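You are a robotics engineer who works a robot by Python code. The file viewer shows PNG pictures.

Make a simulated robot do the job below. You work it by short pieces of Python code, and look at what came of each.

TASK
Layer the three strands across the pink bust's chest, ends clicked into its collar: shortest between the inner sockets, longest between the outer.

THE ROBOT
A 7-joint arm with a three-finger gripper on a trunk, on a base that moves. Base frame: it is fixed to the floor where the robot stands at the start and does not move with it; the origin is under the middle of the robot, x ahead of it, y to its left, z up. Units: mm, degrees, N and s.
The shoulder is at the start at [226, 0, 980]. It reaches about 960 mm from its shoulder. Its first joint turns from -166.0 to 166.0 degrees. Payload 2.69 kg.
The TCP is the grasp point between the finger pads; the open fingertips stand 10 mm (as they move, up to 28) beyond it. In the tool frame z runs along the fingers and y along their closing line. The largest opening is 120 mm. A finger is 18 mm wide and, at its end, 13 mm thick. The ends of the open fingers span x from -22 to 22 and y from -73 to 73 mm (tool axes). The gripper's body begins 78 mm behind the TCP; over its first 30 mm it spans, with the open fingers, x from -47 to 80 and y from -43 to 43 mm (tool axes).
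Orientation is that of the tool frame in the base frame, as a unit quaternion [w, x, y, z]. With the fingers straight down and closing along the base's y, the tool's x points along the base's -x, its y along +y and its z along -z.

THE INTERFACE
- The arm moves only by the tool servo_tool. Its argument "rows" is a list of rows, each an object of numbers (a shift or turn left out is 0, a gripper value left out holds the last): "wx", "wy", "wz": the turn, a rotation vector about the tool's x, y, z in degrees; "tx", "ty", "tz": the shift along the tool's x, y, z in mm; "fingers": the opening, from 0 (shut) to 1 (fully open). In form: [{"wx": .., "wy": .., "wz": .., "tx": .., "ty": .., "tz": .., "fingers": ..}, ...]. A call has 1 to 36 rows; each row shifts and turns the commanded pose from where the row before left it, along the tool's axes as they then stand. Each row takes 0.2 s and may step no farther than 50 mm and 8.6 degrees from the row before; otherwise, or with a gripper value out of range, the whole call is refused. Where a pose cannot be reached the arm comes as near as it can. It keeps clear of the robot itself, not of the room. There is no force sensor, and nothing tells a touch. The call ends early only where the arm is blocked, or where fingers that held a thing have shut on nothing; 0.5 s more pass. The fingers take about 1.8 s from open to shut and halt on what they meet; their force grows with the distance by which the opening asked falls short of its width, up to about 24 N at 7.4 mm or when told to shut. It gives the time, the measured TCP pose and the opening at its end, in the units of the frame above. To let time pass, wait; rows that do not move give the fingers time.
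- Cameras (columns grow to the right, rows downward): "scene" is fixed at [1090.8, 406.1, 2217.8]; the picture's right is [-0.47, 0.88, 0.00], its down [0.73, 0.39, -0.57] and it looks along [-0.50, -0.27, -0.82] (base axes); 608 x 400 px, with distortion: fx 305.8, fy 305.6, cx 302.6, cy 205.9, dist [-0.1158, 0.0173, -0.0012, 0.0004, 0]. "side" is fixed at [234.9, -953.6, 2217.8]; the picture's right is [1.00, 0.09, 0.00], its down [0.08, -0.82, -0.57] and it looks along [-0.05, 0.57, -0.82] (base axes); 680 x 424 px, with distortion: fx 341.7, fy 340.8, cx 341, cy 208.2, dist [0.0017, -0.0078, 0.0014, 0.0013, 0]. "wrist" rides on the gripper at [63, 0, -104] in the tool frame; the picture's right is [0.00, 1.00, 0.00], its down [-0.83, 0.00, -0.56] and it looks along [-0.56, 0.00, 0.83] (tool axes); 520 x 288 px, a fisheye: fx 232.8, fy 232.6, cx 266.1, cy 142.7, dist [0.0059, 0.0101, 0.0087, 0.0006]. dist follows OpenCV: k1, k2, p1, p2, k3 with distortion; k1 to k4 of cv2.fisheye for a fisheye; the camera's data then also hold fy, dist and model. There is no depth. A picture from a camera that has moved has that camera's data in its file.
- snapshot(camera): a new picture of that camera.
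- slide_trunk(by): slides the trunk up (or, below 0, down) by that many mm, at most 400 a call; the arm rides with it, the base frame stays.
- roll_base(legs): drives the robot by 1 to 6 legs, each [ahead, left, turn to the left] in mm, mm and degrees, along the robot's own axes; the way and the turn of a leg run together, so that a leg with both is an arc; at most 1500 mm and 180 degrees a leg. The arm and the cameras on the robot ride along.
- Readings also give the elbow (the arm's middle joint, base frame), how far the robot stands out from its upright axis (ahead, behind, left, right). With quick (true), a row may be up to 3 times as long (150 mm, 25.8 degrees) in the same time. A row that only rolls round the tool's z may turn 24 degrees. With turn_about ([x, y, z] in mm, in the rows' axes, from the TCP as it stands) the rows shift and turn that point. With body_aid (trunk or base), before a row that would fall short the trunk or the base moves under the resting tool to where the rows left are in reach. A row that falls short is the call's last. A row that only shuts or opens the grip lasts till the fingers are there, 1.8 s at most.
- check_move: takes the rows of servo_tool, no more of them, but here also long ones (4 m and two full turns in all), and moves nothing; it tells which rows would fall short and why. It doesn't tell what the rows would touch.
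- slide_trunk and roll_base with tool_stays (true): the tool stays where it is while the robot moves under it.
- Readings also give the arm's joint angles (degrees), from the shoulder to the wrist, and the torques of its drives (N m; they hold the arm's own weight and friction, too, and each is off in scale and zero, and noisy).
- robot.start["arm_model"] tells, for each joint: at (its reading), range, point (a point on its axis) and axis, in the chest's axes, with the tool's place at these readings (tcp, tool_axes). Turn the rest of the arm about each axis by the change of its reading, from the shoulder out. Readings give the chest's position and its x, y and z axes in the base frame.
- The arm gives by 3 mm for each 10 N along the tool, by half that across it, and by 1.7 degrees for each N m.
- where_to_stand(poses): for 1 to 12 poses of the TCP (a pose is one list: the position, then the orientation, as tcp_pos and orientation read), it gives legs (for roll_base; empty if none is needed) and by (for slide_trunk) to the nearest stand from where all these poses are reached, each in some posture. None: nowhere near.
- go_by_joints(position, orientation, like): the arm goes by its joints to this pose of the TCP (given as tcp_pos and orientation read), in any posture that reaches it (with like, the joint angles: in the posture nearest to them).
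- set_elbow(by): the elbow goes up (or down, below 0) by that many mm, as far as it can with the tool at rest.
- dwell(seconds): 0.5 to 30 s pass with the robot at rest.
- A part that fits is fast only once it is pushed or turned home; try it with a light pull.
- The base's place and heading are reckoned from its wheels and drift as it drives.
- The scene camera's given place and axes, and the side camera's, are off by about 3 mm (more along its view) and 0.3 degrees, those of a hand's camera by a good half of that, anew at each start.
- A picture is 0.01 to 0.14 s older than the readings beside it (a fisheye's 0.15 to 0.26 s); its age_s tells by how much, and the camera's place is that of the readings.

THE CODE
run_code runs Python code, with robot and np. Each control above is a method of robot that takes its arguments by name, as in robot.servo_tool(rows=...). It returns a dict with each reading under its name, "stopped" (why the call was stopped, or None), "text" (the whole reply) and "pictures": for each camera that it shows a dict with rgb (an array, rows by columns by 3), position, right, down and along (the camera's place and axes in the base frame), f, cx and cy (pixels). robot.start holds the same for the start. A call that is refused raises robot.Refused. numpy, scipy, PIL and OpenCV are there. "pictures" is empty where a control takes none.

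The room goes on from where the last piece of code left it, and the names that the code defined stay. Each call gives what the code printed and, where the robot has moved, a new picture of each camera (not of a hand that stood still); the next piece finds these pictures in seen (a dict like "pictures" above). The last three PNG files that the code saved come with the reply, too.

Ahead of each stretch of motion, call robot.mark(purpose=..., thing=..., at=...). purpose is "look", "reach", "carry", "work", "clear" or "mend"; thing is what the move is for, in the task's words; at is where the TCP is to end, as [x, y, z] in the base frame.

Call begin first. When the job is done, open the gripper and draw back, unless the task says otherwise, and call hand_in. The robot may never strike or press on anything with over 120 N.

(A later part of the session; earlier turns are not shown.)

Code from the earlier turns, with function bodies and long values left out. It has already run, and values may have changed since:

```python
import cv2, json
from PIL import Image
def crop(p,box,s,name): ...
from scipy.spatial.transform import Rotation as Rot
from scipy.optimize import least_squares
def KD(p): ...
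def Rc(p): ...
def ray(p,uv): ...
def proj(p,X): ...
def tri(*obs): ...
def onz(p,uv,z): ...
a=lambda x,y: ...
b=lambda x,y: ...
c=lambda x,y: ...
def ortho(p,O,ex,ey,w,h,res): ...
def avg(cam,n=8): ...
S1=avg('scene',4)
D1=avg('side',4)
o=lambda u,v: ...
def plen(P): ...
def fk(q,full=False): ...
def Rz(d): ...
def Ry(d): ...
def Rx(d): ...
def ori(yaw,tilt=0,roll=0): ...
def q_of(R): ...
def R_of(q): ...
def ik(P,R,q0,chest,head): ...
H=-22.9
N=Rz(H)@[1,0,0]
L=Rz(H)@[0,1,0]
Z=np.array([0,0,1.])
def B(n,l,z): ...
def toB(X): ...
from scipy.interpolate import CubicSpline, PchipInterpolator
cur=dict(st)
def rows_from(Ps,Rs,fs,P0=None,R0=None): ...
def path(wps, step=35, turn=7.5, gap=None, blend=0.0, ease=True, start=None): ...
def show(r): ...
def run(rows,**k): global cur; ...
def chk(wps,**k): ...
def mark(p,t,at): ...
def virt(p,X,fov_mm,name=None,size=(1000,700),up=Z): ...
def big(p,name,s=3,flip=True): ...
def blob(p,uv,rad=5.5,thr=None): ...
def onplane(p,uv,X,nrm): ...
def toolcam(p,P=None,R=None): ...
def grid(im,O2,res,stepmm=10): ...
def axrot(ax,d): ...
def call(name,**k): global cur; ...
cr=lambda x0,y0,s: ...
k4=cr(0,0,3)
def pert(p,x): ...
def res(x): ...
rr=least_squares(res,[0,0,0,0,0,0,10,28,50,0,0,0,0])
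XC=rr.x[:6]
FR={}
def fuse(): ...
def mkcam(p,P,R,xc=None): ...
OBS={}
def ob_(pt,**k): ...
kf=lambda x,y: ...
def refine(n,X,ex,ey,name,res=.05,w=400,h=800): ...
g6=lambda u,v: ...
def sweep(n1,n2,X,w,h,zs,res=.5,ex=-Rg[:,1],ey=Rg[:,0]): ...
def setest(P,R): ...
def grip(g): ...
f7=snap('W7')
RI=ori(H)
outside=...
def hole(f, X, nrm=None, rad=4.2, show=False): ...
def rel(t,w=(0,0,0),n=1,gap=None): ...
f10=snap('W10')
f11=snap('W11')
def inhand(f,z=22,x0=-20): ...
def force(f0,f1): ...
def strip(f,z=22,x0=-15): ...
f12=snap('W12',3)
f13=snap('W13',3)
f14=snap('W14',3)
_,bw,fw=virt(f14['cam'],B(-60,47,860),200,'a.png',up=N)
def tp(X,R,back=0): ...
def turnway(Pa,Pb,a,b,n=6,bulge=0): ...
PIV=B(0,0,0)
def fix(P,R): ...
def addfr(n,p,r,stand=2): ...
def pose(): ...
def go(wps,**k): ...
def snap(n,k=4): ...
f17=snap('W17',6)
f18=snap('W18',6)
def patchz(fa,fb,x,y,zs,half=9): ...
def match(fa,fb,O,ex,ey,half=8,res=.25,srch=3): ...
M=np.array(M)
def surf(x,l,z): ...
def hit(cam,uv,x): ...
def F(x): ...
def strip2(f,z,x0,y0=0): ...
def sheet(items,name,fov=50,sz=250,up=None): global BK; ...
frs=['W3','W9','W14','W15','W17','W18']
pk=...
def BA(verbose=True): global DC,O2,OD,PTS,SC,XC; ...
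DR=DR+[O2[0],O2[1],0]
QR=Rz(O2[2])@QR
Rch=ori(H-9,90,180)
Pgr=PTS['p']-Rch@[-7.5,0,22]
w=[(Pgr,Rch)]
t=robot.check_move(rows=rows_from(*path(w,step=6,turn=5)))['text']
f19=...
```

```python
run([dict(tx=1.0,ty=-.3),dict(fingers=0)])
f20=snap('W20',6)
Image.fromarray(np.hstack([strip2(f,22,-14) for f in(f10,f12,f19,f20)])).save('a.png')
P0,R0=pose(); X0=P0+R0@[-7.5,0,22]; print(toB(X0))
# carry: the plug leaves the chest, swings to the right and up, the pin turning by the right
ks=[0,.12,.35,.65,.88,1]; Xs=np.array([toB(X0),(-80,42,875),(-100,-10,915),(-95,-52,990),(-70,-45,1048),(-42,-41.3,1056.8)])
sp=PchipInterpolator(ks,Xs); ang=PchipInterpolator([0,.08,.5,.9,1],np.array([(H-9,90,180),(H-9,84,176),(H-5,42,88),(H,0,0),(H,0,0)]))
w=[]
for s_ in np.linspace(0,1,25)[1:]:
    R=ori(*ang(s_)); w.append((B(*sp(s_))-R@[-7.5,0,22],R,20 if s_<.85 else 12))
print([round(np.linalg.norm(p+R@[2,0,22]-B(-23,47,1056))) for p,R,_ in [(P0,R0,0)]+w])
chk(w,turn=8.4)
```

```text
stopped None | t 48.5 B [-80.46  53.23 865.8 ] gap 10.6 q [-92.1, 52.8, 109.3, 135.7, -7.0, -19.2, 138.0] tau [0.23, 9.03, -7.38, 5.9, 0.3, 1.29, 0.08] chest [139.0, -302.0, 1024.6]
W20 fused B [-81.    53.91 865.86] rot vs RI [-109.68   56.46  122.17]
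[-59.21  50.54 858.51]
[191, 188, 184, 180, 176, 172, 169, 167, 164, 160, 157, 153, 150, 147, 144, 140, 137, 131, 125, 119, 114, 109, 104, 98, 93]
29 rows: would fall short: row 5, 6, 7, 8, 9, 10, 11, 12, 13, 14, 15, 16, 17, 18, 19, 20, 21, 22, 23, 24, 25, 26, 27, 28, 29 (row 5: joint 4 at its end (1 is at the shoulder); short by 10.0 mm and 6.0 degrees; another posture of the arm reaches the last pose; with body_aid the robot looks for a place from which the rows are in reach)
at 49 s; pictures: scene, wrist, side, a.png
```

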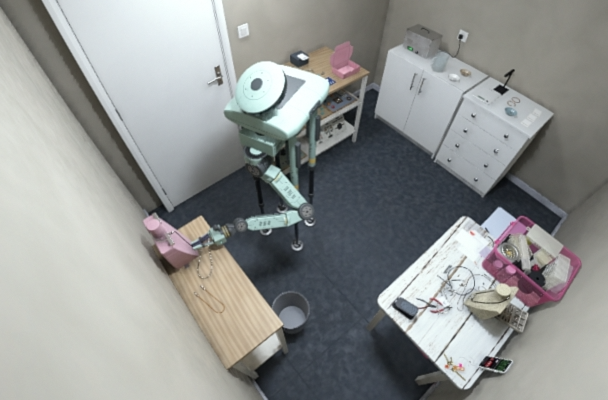

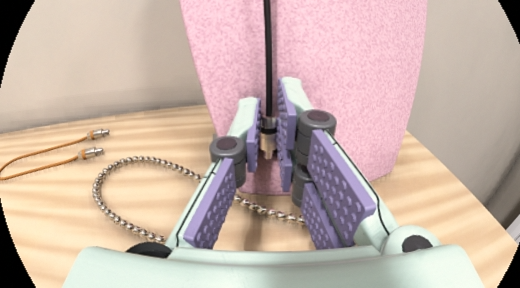

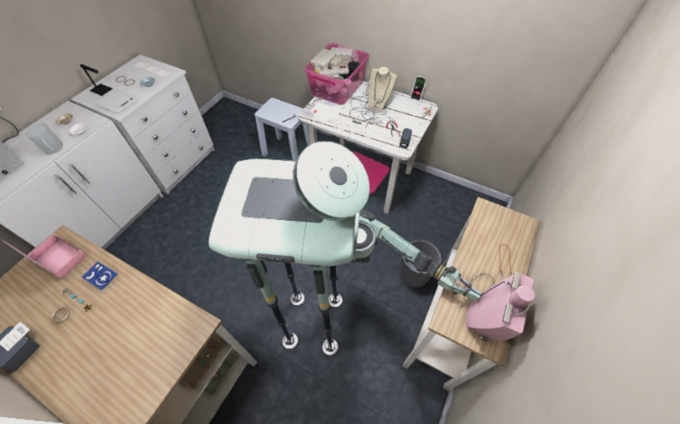

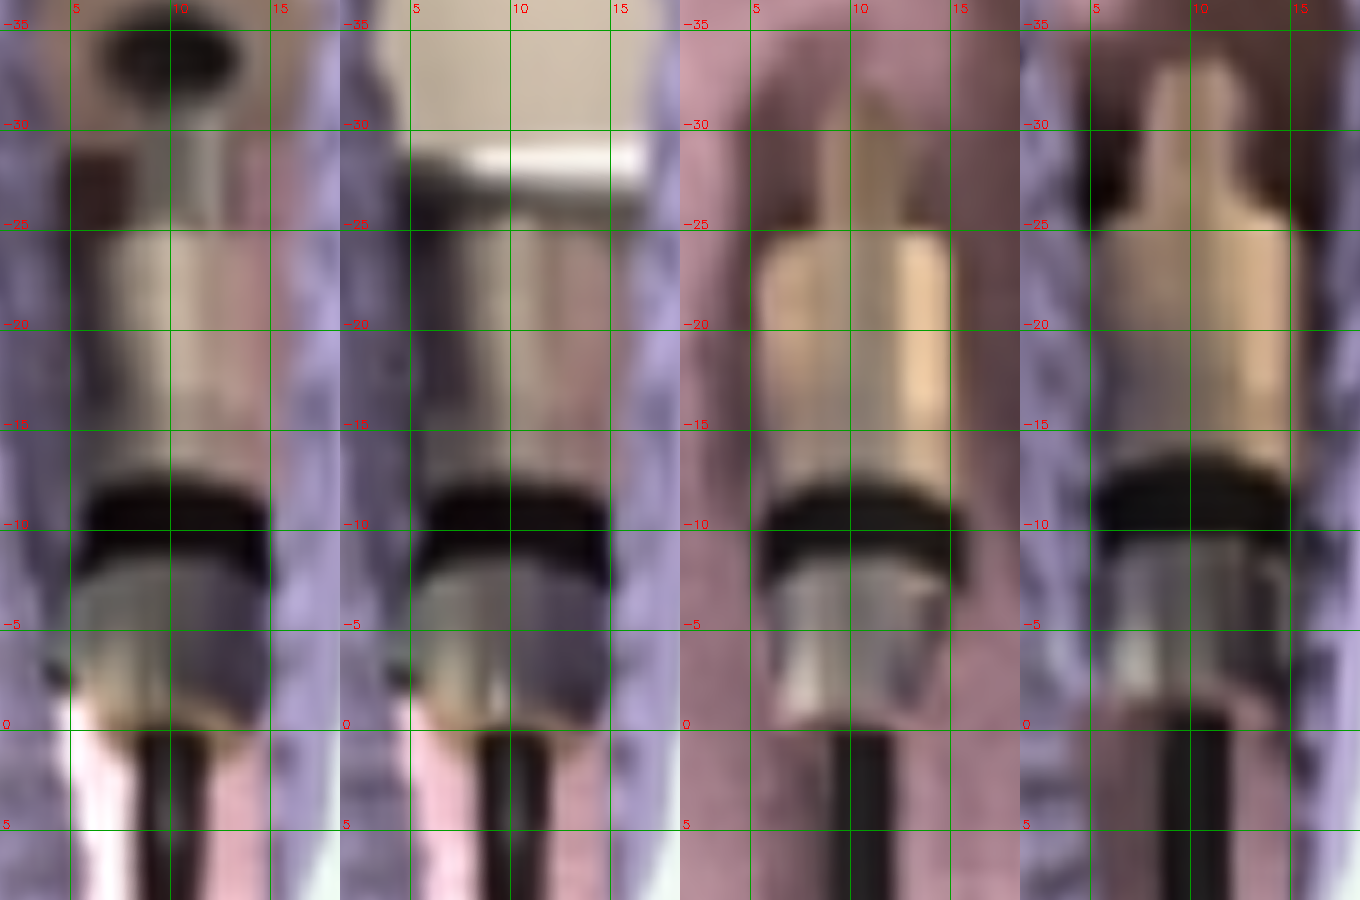

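```python
SH=fix(np.array(cur['chest position'])+[100,0,0],np.eye(3))[0]
def clearance(P,R):
    c_=toB(np.array([P+R@[x,y,27] for x in(-22,22) for y in(-18,18)]+[P+R@[-33,0,22]])); c_=c_[c_[:,2]<1066]
    return round(float((np.minimum(-63+(c_[:,2]-800)*.268,0)-c_[:,0]).min())) if len(c_) else 99
ks=[0,.15,.35,.65,.88,1]; Xs=np.array([toB(X0),(-76,47,872),(-92,25,905),(-90,-35,985),(-68,-43,1048),(-42,-41.5,1056.8)])
sp=PchipInterpolator(ks,Xs); ang=PchipInterpolator([0,.15,.35,.65,.9,1],np.array([(H-9,90,180),(H-11,66,166),(H-9,40,122),(H-3,12,52),(H,0,0),(H,0,0)]))
w=[]
for s_ in np.linspace(0,1,25)[1:]:
    R=ori(*ang(s_)); w.append((B(*sp(s_))-R@[-7.5,0,22],R,20 if s_<.85 else 12))
print([round(np.linalg.norm(p+R@[2,0,22]-B(-23,47,1056))) for p,R,_ in w])
print([round(np.linalg.norm(p-R[:,2]*235-SH)) for p,R,_ in w]); print([clearance(p,R) for p,R,_ in w])
chk(w,turn=8.4)
```

```text
[190, 187, 184, 181, 177, 173, 169, 164, 158, 152, 146, 140, 136, 132, 129, 125, 120, 115, 112, 109, 106, 102, 98, 93]
[323, 314, 310, 310, 313, 320, 329, 341, 355, 371, 388, 406, 424, 442, 459, 475, 493, 513, 532, 549, 562, 571, 581, 591]
[8, 15, 17, 20, 24, 28, 30, 32, 33, 36, 41, 47, 50, 51, 52, 54, 55, 57, 54, 49, 43, 36, 27, 17]
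30 rows: every row is in reach
at 49 s; pictures: scene, wrist, side
```

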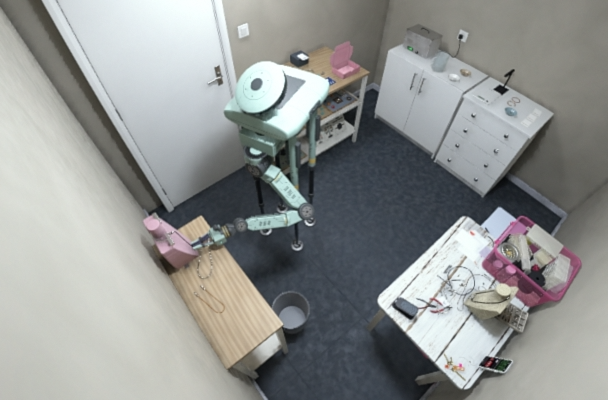

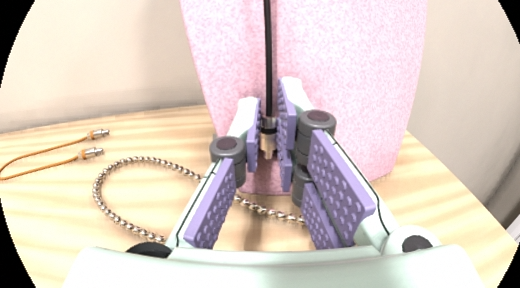

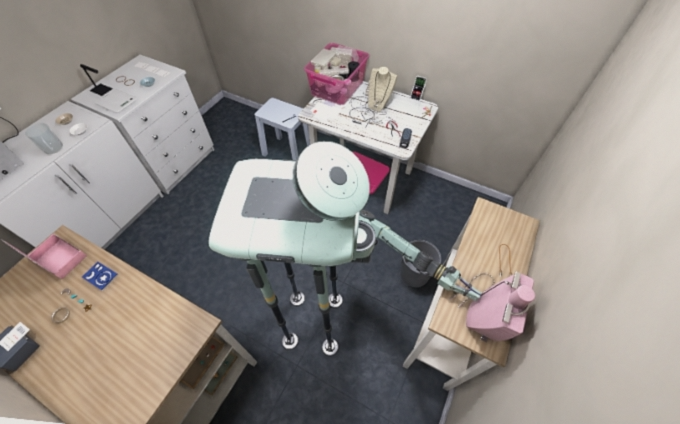

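```python
mark('carry','shortest strand, second end',B(-22.5,-41.5,1079))
go(w,turn=8.4)
f21=snap('W21',4); big(f21['p'],'a.png')
def inhand(f,z=22,x0=-28): return grid(ortho(f['tc'],(x0,0,z),(0,-1,0),(1,0,0),500,1000,.07),(0,x0),.07)
Image.fromarray(np.hstack([inhand(f20),inhand(f21)])).save('b.png'); outside()
```

```text
stopped None | t 54.8 B [ -46.28  -40.37 1080.4 ] gap 10.6 q [-26.2, 117.1, 75.7, 80.6, -116.0, -107.0, -38.9] tau [0.6, 19.78, -8.61, -3.55, 0.02, -0.05, 0.12] chest [139.0, -302.1, 1024.8]
   read-cmd (n,l,z) [3.22 1.13 1.6 ] [-0.18  0.27  0.15]
W21 fused B [ -46.63  -40.93 1080.24] rot vs RI [-0.19  0.37  0.14]
at 55 s; pictures: scene, wrist, side, a.png, b.png, c.png
```

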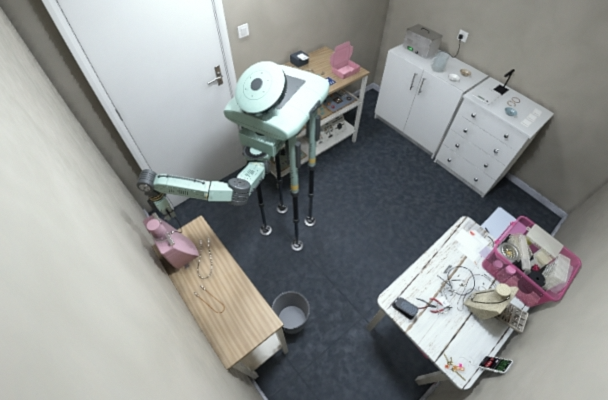

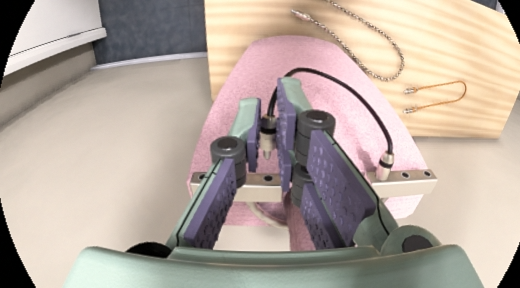

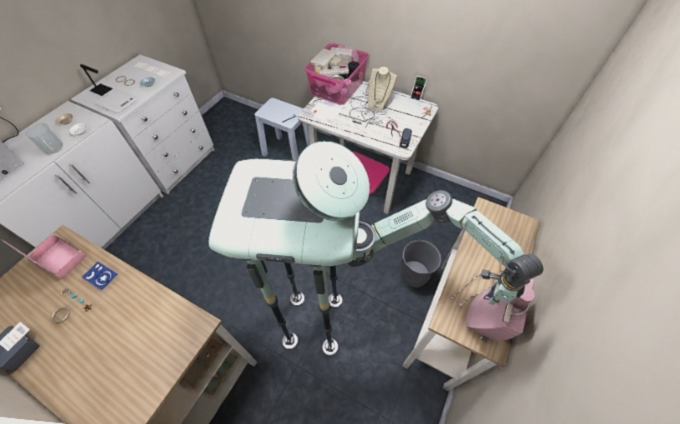

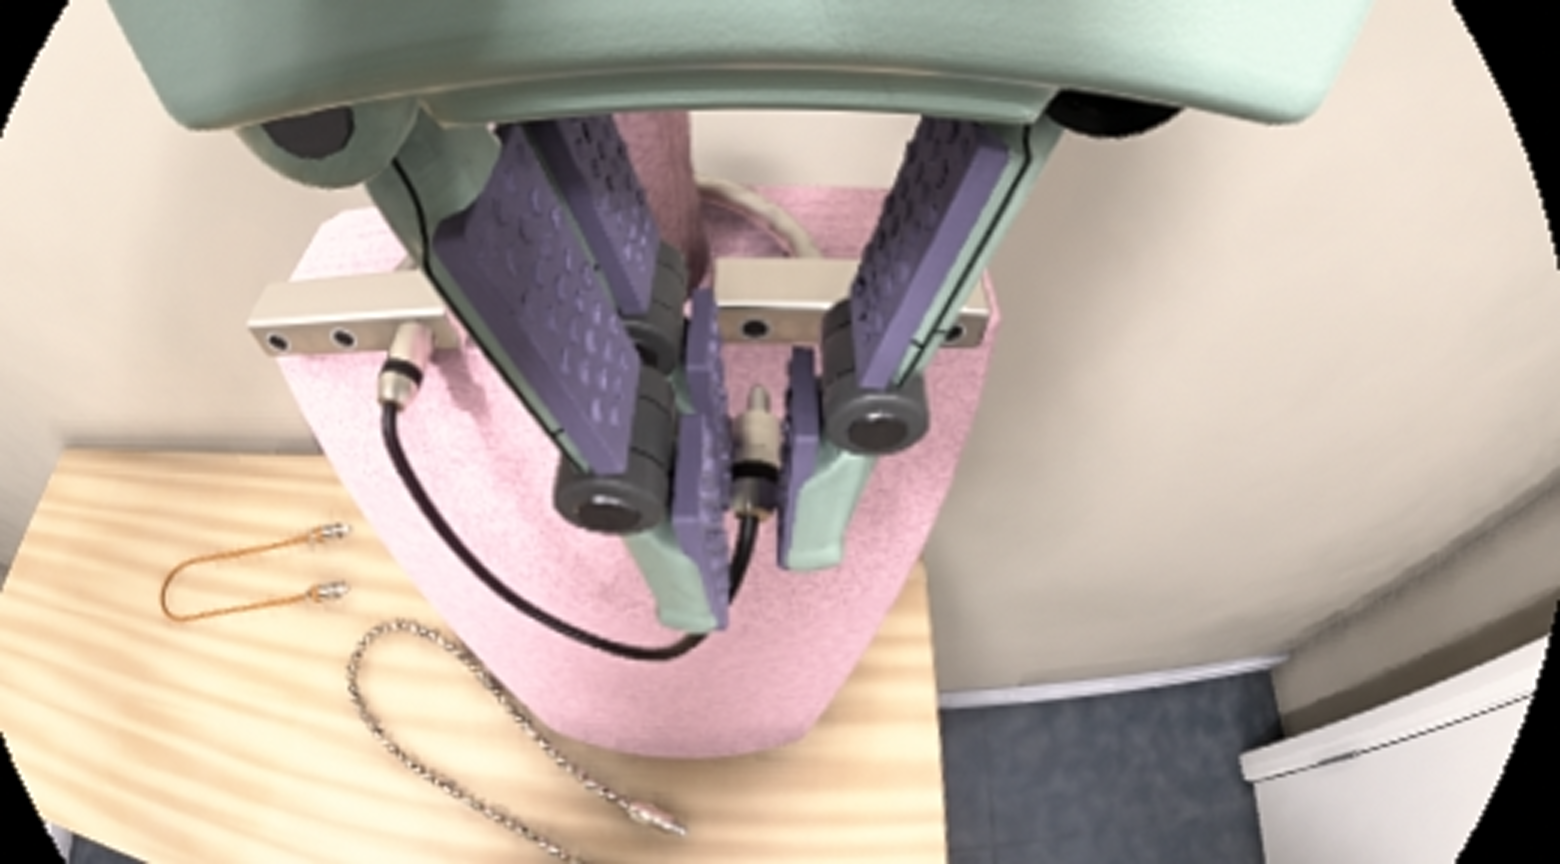

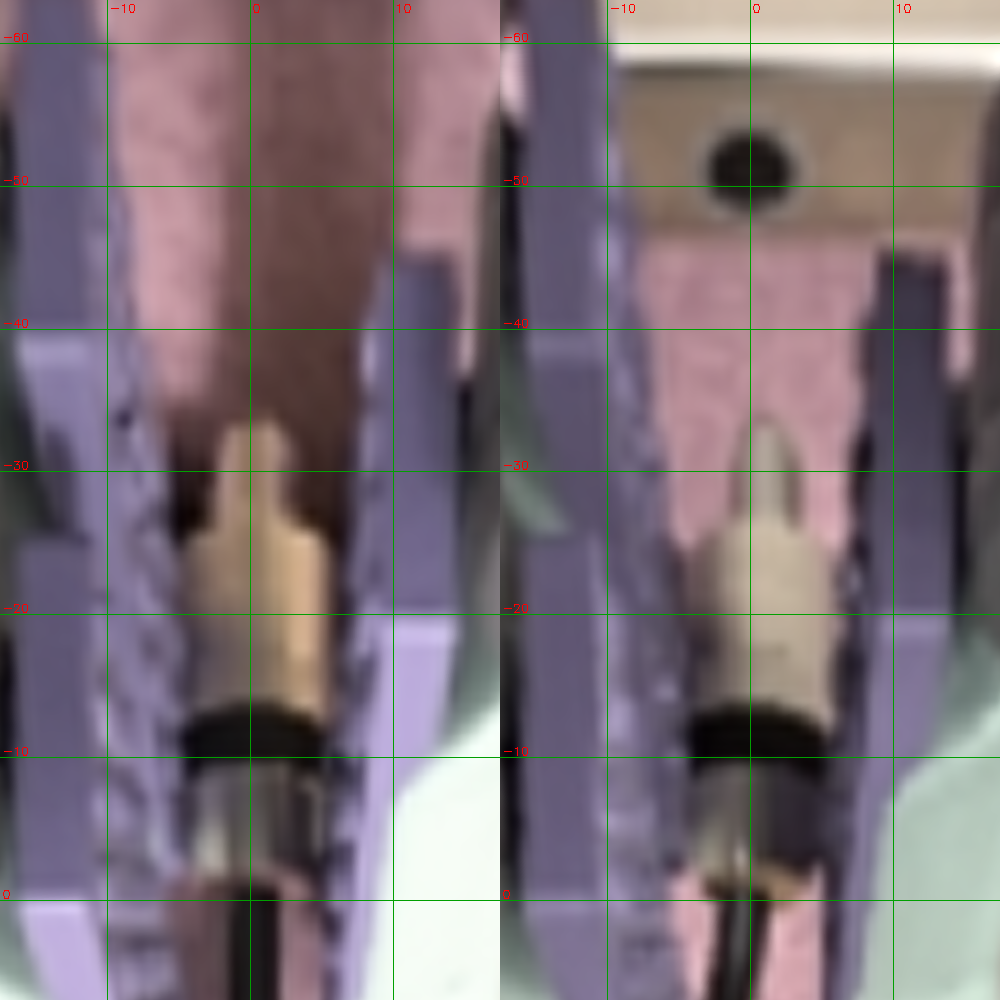

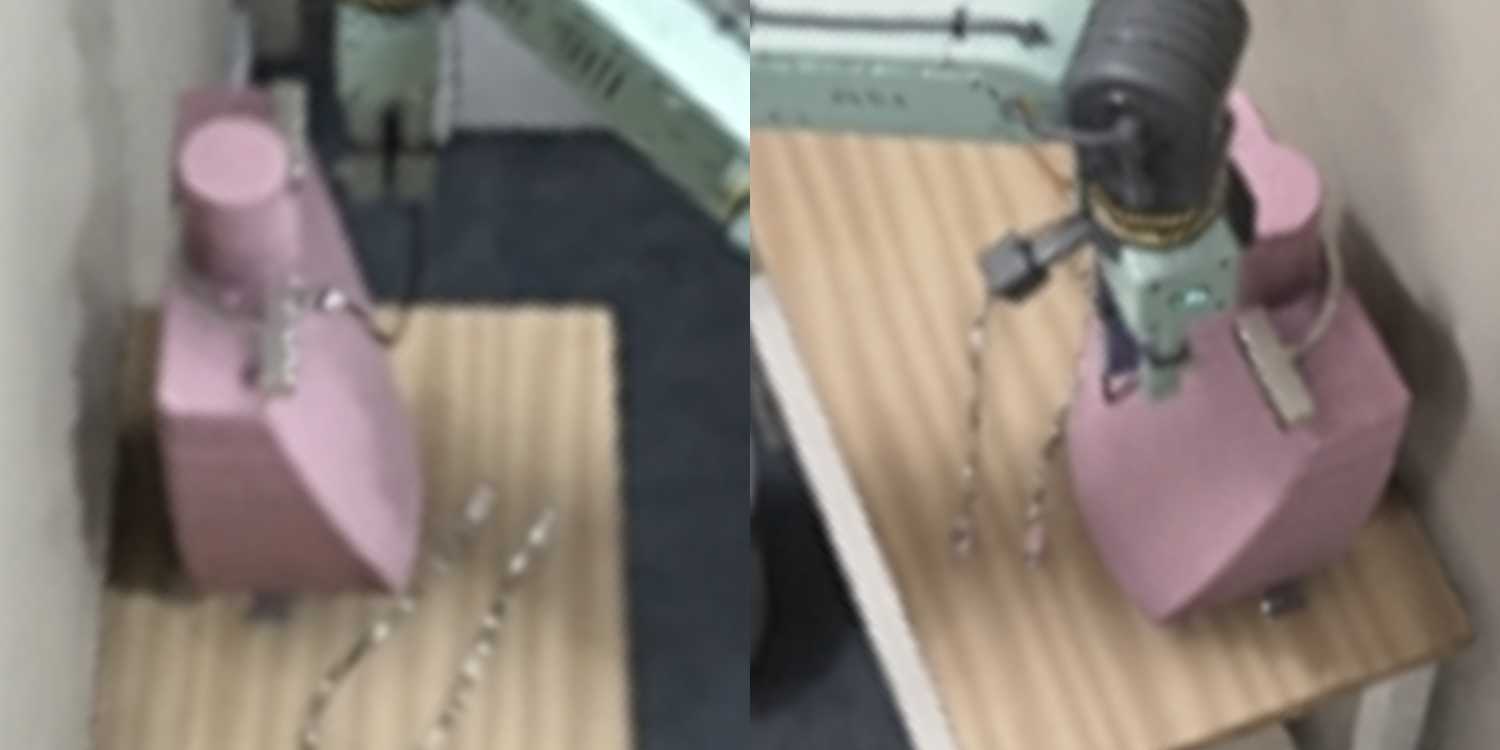

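```python
def locate(f,socks,extra={},guess=None):
    # pose of the hand from the visible sockets (and other landmarks)
    ob={s_:hole(f,onplane(f['cam'],u,PTS[s_],N) if u is not None else PTS[s_]) for s_,u in socks.items()}
    X=np.array([PTS[k] for k in list(ob)+list(extra)]);U=np.array(list(ob.values())+list(extra.values()));sg=np.array([.15]*len(ob)+[.4]*len(extra))[:,None]
    pr=lambda x:(f['Pf']+x[:3],Rot.from_rotvec(x[3:],degrees=True).as_matrix()@f['Rf'])
    s=least_squares(lambda x:np.r_[((proj(mkcam(f['p'],*pr(x)),X)-U)/sg).ravel(),x[:3]/[4,4,2],x[3:]/[.15,.15,.3]],np.zeros(6))
    P,R=pr(s.x);f['Pb'],f['Rb']=P,R;f['cam']=mkcam(f['p'],P,R)
    print('shift',toB(P)-toB(f['Pf']),s.x[3:],'sd',np.sqrt(np.diag(np.linalg.inv(s.jac.T@s.jac)))[:3],'res',np.round(s.fun[:-6],1),'\n pose',toB(P))
    return P,R
sk=dict(L3=kf(277,341),L2=kf(343,337),R1=kf(755,327))
P,R=locate(f21,sk); print('R1 in tool',R.T@(PTS['R1']-P))
pk=sheet([(PTS[k],['W9','W10','W14','W21']) for k in('m1','m2','fr','R3')],'a.png')
P,R=locate(f21,sk,dict(m1=kf(319,593),m2=kf(323,533))); print('R1 in tool',R.T@(PTS['R1']-P))
P,R=locate(f10,dict(L1=None,R1=None,R2=None,R3=None)); print('L1 in tool (first time)',R.T@(PTS['L1']-P))
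P,R=locate(f14,dict(R1=None,R2=None,R3=None)); print('L1 in tool (seated)',R.T@(PTS['L1']-P))
```

```text
hole dia 5.25 [   0.37   91.6  1061.39]
hole dia 5.32 [   0.4    68.   1061.51]
hole dia 5.47 [   0.53  -40.92 1062.09]
shift [-4.42 -0.52 -0.62] [ 0.04 -0.01 -0.25] sd [0.27 0.27 0.36] res [-0.3  0.1  0.3  0.1 -0.1 -0.2] 
 pose [ -51.04  -41.45 1079.62]
R1 in tool [-51.68   0.09  22.77]
hole dia 5.36 [   0.37   95.56 1056.67]
hole dia 5.45 [   0.4    71.24 1056.66]
hole dia 5.63 [   0.53  -41.55 1056.65]
shift [-3.87 -0.81 -0.99] [ 0.33  0.05 -0.02] sd [0.23 0.19 0.28] res [-0.8  0.3  0.5  0.2 -0.  -0.4  1.2  0.   0.6 -1. ] 
 pose [ -50.49  -41.74 1079.25]
R1 in tool [-51.19   0.08  22.26]
hole dia 5.81 [   0.42   47.07 1056.58]
hole dia 5.34 [   0.53  -41.71 1056.58]
hole dia 5.26 [   0.56  -65.81 1056.69]
hole dia 5.39 [   0.58  -89.85 1056.63]
shift [-0.11 -0.19  0.14] [-0.04  0.02 -0.15] sd [0.27 0.13 0.31] res [-0.2 -0.   1.1  0.3 -0.8 -0.3 -0.2  0. ] 
 pose [ -33.14   47.56 1078.65]
L1 in tool (first time) [-33.58  -0.02  21.97]
hole dia 5.2 [   0.53  -41.81 1055.75]
hole dia 5.4 [   0.56  -66.09 1055.81]
hole dia 5.35 [   0.58  -90.35 1055.94]
shift [ 0.19 -0.25  0.24] [ 0.02 -0.01 -0.09] sd [0.48 0.63 0.72] res [ 0.5  0.2 -1.2  0.1  0.7 -0.3] 
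 pose [ -22.62   48.38 1080.42]
L1 in tool (seated) [-23.01  -0.98  23.82]
at 55 s; pictures: a.png
```

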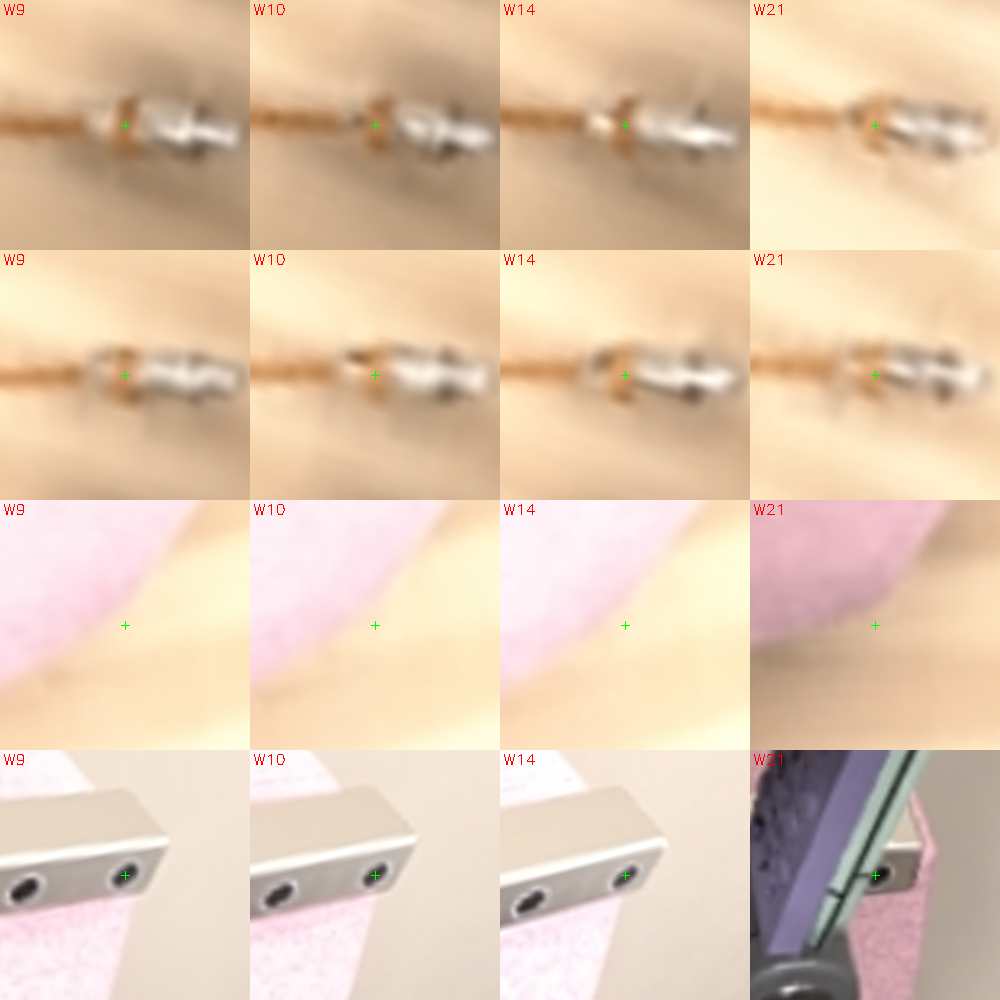

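```python
mark('work','shortest strand, second end into right inner socket',B(-19,-40,1080))
run([dict(tx=-7,ty=.6,wz=-.7),dict(tx=-7,ty=.2),dict(tx=-3),dict(tx=-2.5),dict(tx=-2.5)])
f22=snap('W22',3); print('force',force(f21,f22))
Image.fromarray(np.hstack([strip(f,x0=-17) for f in(f11,f21,f22)])).save('a.png')
P,R=locate(f22,dict(L3=proj(mkcam(f22['p'],f22['Pf']-4.2*N-.7*Z,f22['Rf']),PTS['L3']),L2=proj(mkcam(f22['p'],f22['Pf']-4.2*N-.7*Z,f22['Rf']),PTS['L2']))); print('R1 in tool',R.T@(PTS['R1']-P))
```

```text
stopped None | t 56.1 B [ -28.39  -40.78 1080.5 ] gap 10.6 q [-23.1, 117.3, 78.1, 75.5, -115.1, -107.3, -36.9] tau [1.16, 18.97, -7.83, -3.97, 0.73, 1.47, 0.14] chest [137.8, -301.3, 1025.5]
W22 fused B [ -28.28  -39.99 1080.03] rot vs RI [0.06 0.53 0.67]
force [-6.53  1.09  2.65]
hole dia 6.32 [   0.37   88.52 1060.67]
hole dia 6.73 [   0.4    64.89 1059.88]
shift [-0.37  5.19 -1.97] [-0.1   0.05  0.31] sd [1.18 0.62 1.04] res [-0.7 -1.5  0.6  1.4] 
 pose [ -28.65  -34.8  1078.06]
R1 in tool [-29.25  -7.17  21.22]
at 56 s; pictures: scene, wrist, side, a.png
```

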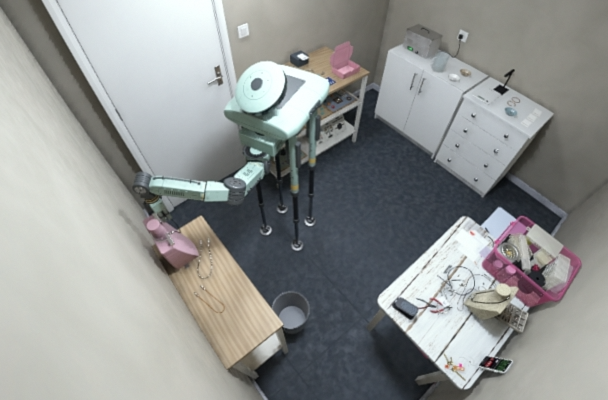

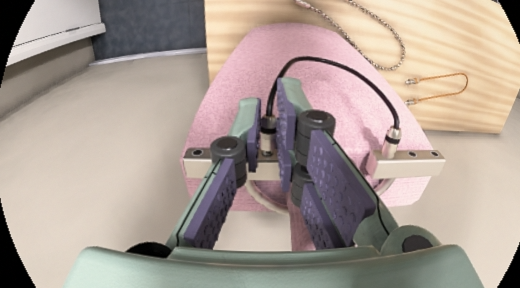

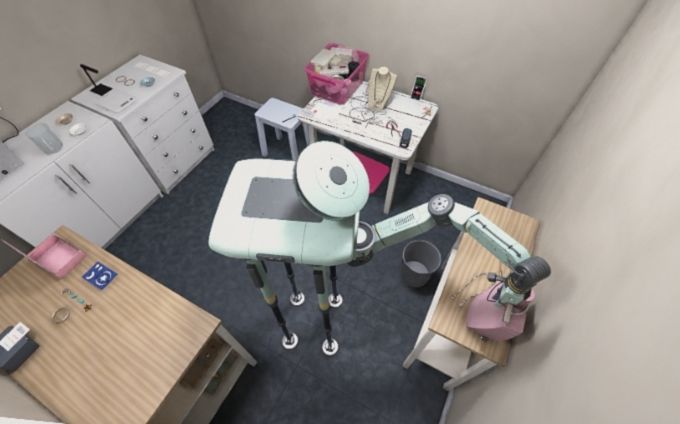

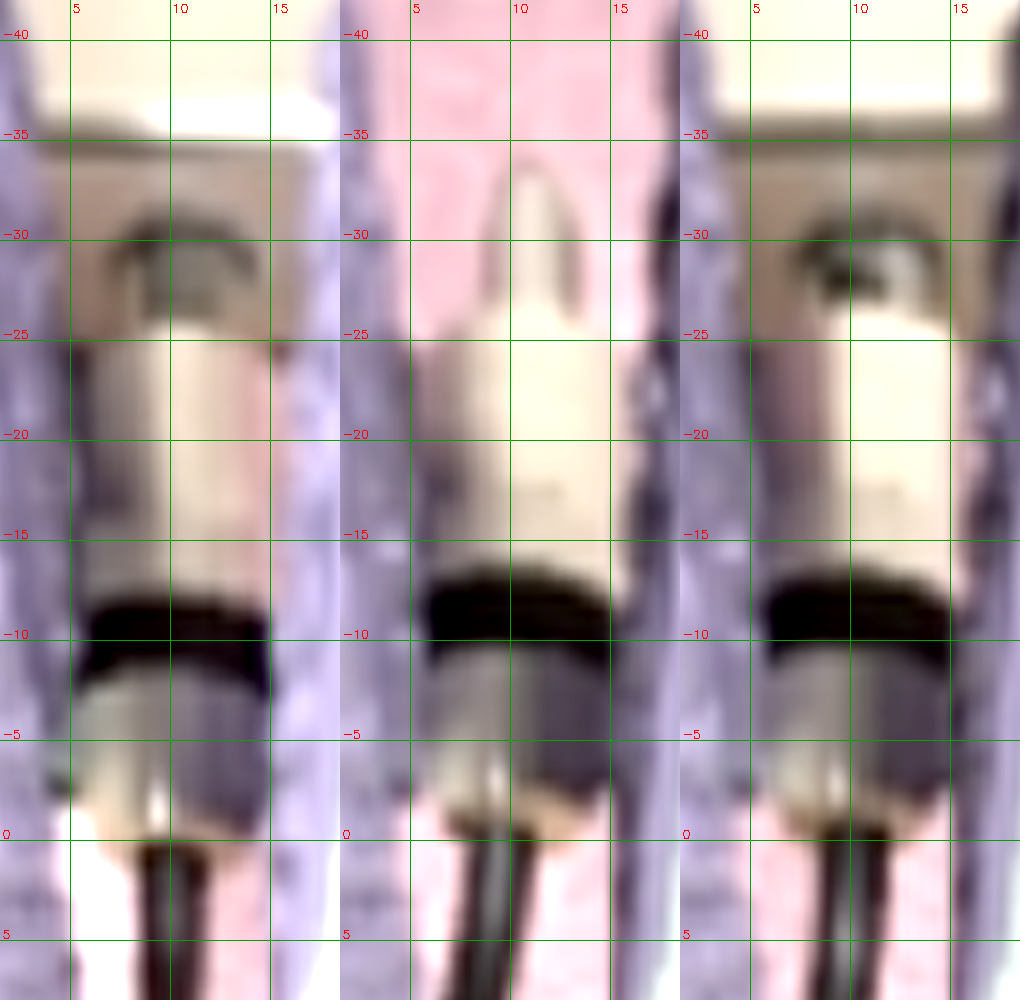

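```python
run([dict(tx=-3),dict(tx=-3),dict(tx=-2.5),{}])
f23=snap('W23',3); print('force',force(f21,f23))
Image.fromarray(np.hstack([strip(f,x0=-17) for f in(f13,f22,f23)])).save('a.png')
```

```text
stopped None | t 56.9 B [ -23.7   -41.06 1083.2 ] gap 10.6 q [-21.6, 117.0, 78.7, 73.2, -114.7, -108.2, -35.7] tau [0.29, 19.73, -7.26, -5.56, 2.42, 2.98, 0.08] chest [137.8, -301.8, 1023.9]
W23 fused B [ -23.65  -40.9  1082.04] rot vs RI [0.36 1.09 0.32]
force [-15.08  -1.11   2.07]
at 57 s; pictures: scene, wrist, side, a.png
```

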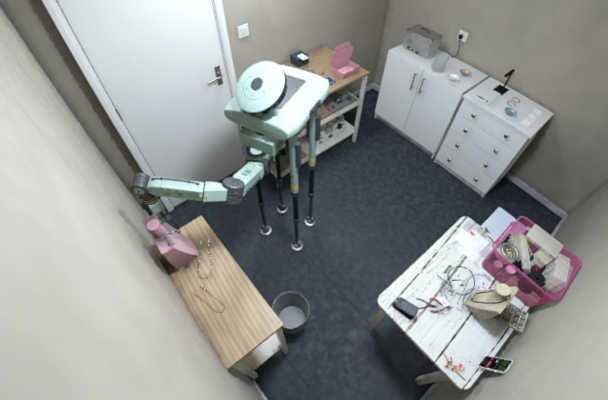

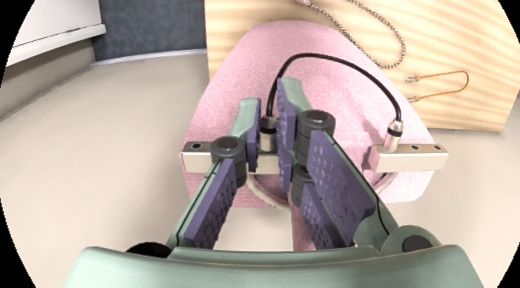

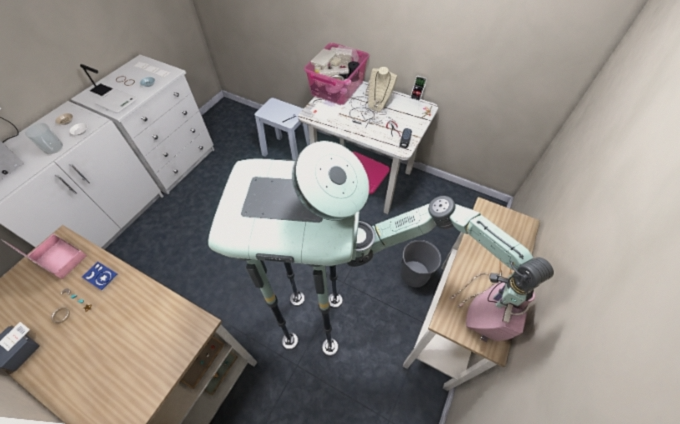

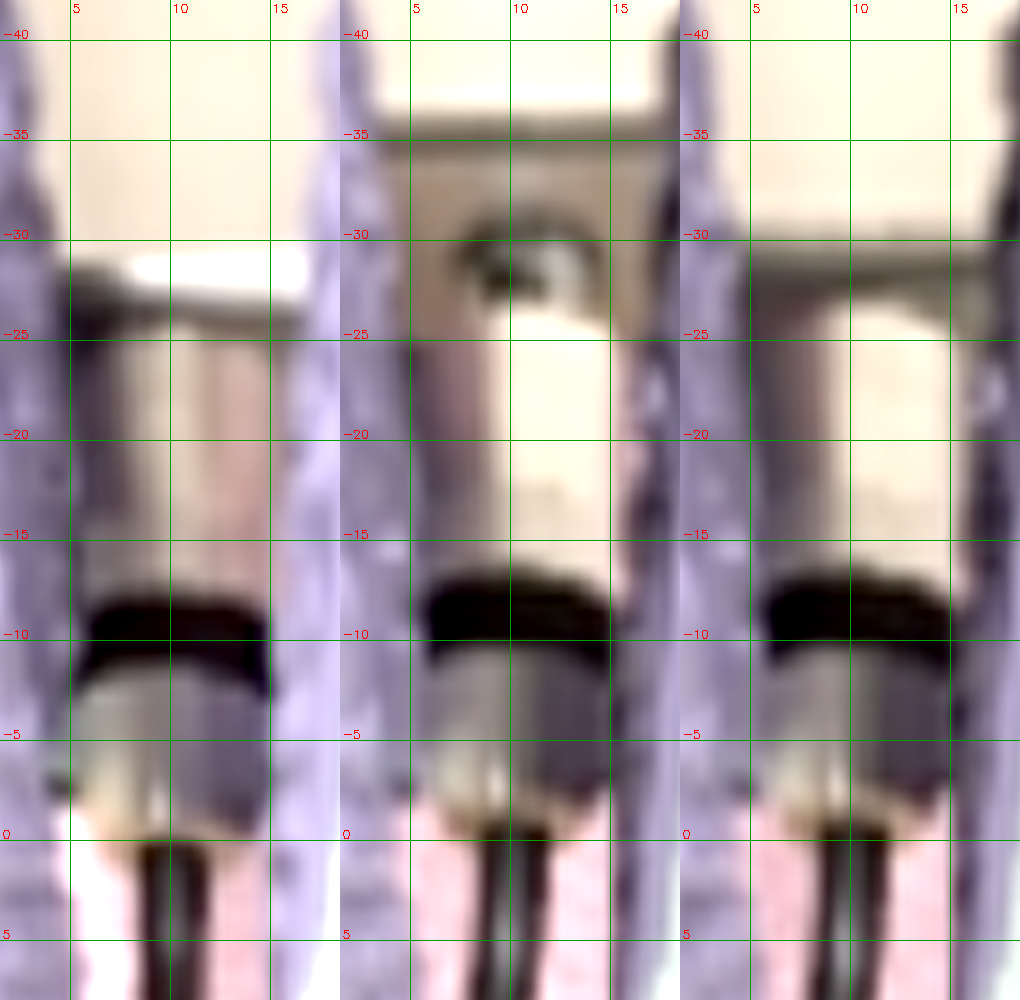

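```python
run([dict(tx=4,tz=-.5),dict(tx=2.8),dict(tx=1.8),{}])
f24=snap('W24',3); print('force',force(f21,f24))
Image.fromarray(np.hstack([strip(f,x0=-17) for f in(f22,f23,f24)])).save('a.png')
```

```text
stopped None | t 57.8 B [ -24.66  -41.36 1081.  ] gap 10.6 q [-23.0, 117.1, 77.8, 75.3, -114.3, -107.0, -36.8] tau [0.21, 20.06, -8.22, -2.0, -1.14, -1.4, 0.08] chest [140.1, -301.2, 1023.6]
W24 fused B [ -24.63  -40.57 1081.11] rot vs RI [-0.3  -0.07  0.66]
force [6.99 0.41 1.08]
at 58 s; pictures: scene, wrist, side, a.png
```

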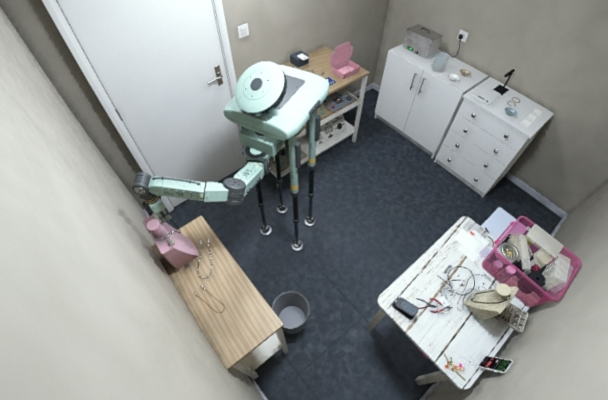

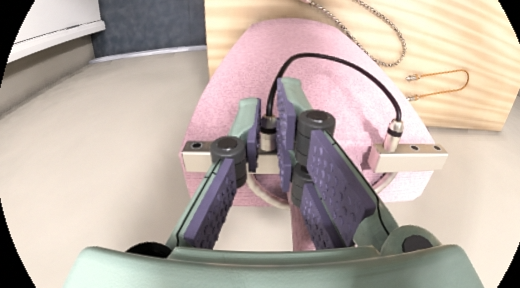

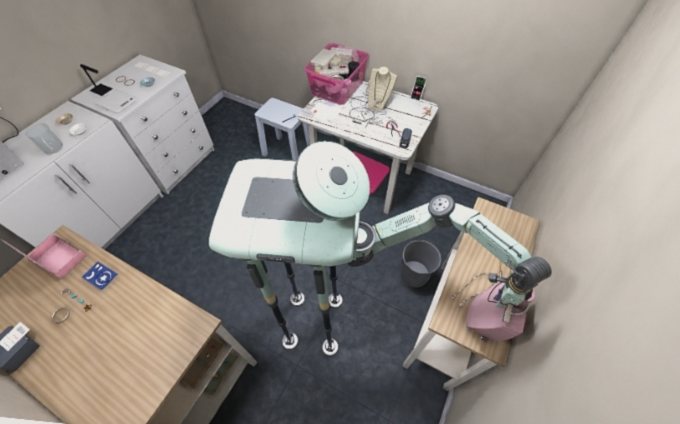

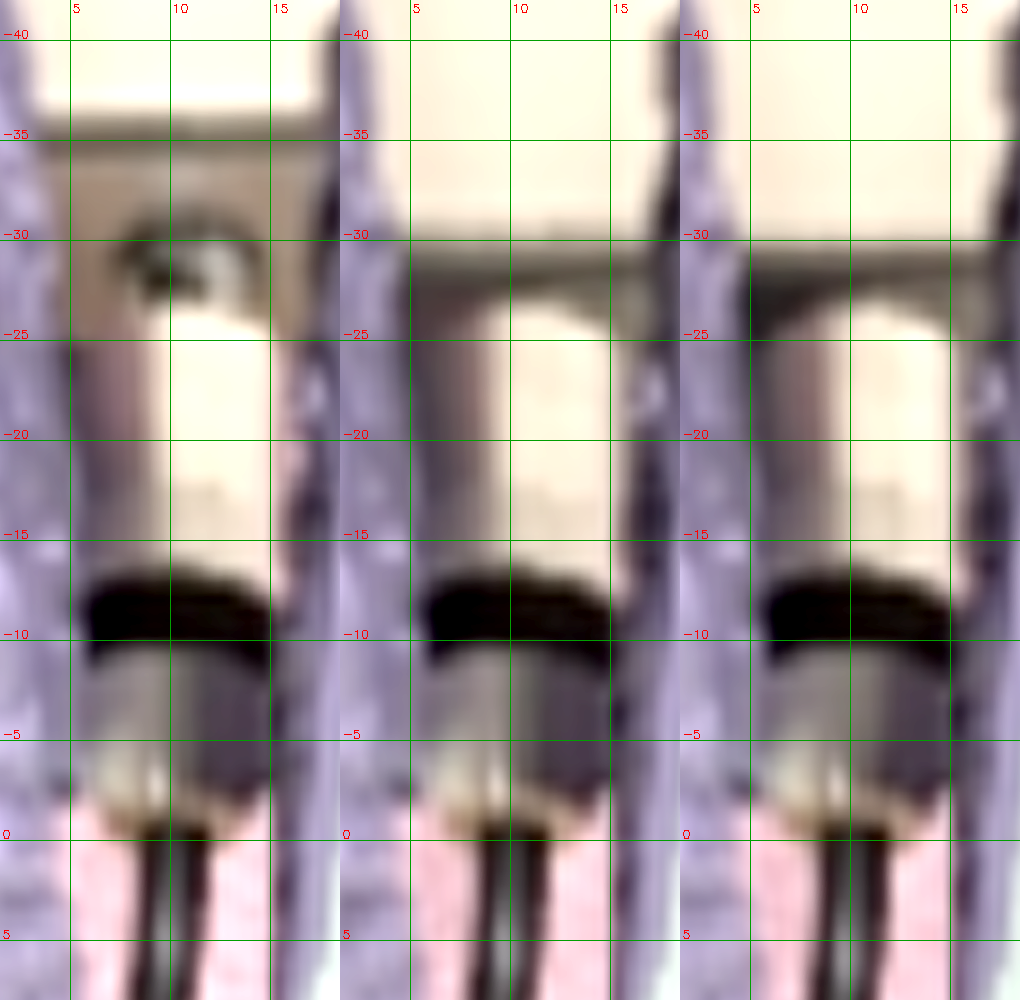

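```python
Image.fromarray(grid(ortho(FR['W9']['cam'],B(10,310,803),-L,-N,1200,750,.2),(-310,-10),.2,20)).save('c.png')
Rm=ori(H-76); Pm=PTS['m1']-Rm@[-7.8,0,22]; Pm[2]=827.3; Ph=Pm+[0,0,28]
P0,R0=pose()
w=[(P0-45*N+8*Z,RI,20),(B(-85,60,1085),ori(H-20)),(B(-50,215,1000),ori(H-58)),(Ph+[0,0,45],Rm),(Ph,Rm,22)]
Ps,Rs,fs=path(w,gap=24,step=40,blend=1.2,turn=8.3,start=(P0+[0,0,1.5],R0))
rows=[dict(tx=-1.5,fingers=19/120),dict(tx=.5,tz=-1.5)]+rows_from(Ps,Rs,fs,P0+[0,0,1.5],R0)+[{}]; rows[2]['fingers']=19/120
t=robot.check_move(rows=rows)['text'];print(len(rows),t)
if 'every row' in t:
    mark('clear','shortest strand, second end',Ps[2]); run(rows[:2])
    mark('reach','middle strand, first end',Pm); run(rows[2:])
    f25=snap('W25',5); print('cmd',toB(Ph))
    def over(f,X,R,name='b.png'): Image.fromarray(grid(ortho(f['cam'],(X[0],X[1],805.3),-R[:,1],R[:,0],1000,900,.1),(0,0),.1)).save(name)
    over(f25,Pm,Rm); outside('a.png')
```

```text
19 every row is in reach
stopped None | t 58.8 B [ -26.04  -41.19 1082.3 ] gap 19.3 q [-22.7, 117.1, 77.8, 74.7, -114.6, -107.7, -36.7] tau [0.4, 20.18, -8.11, -3.01, -0.07, -0.02, 0.09] chest [139.5, -301.6, 1024.0]
stopped None | t 62.4 B [  6.95 251.98 855.2 ] gap 24.2 q [-36.5, 94.2, 85.5, 59.8, -91.4, -96.2, 75.1] tau [0.49, 25.31, -8.36, -0.36, -0.06, 0.06, 0.12] chest [139.1, -302.8, 1023.4]
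W25 fused B [  6.18 252.46 855.71] rot vs RI [ -0.1   0.3 -75.8]
cmd [  8.97 251.61 855.3 ]
at 62 s; pictures: scene, wrist, side, c.png, b.png, a.png
```

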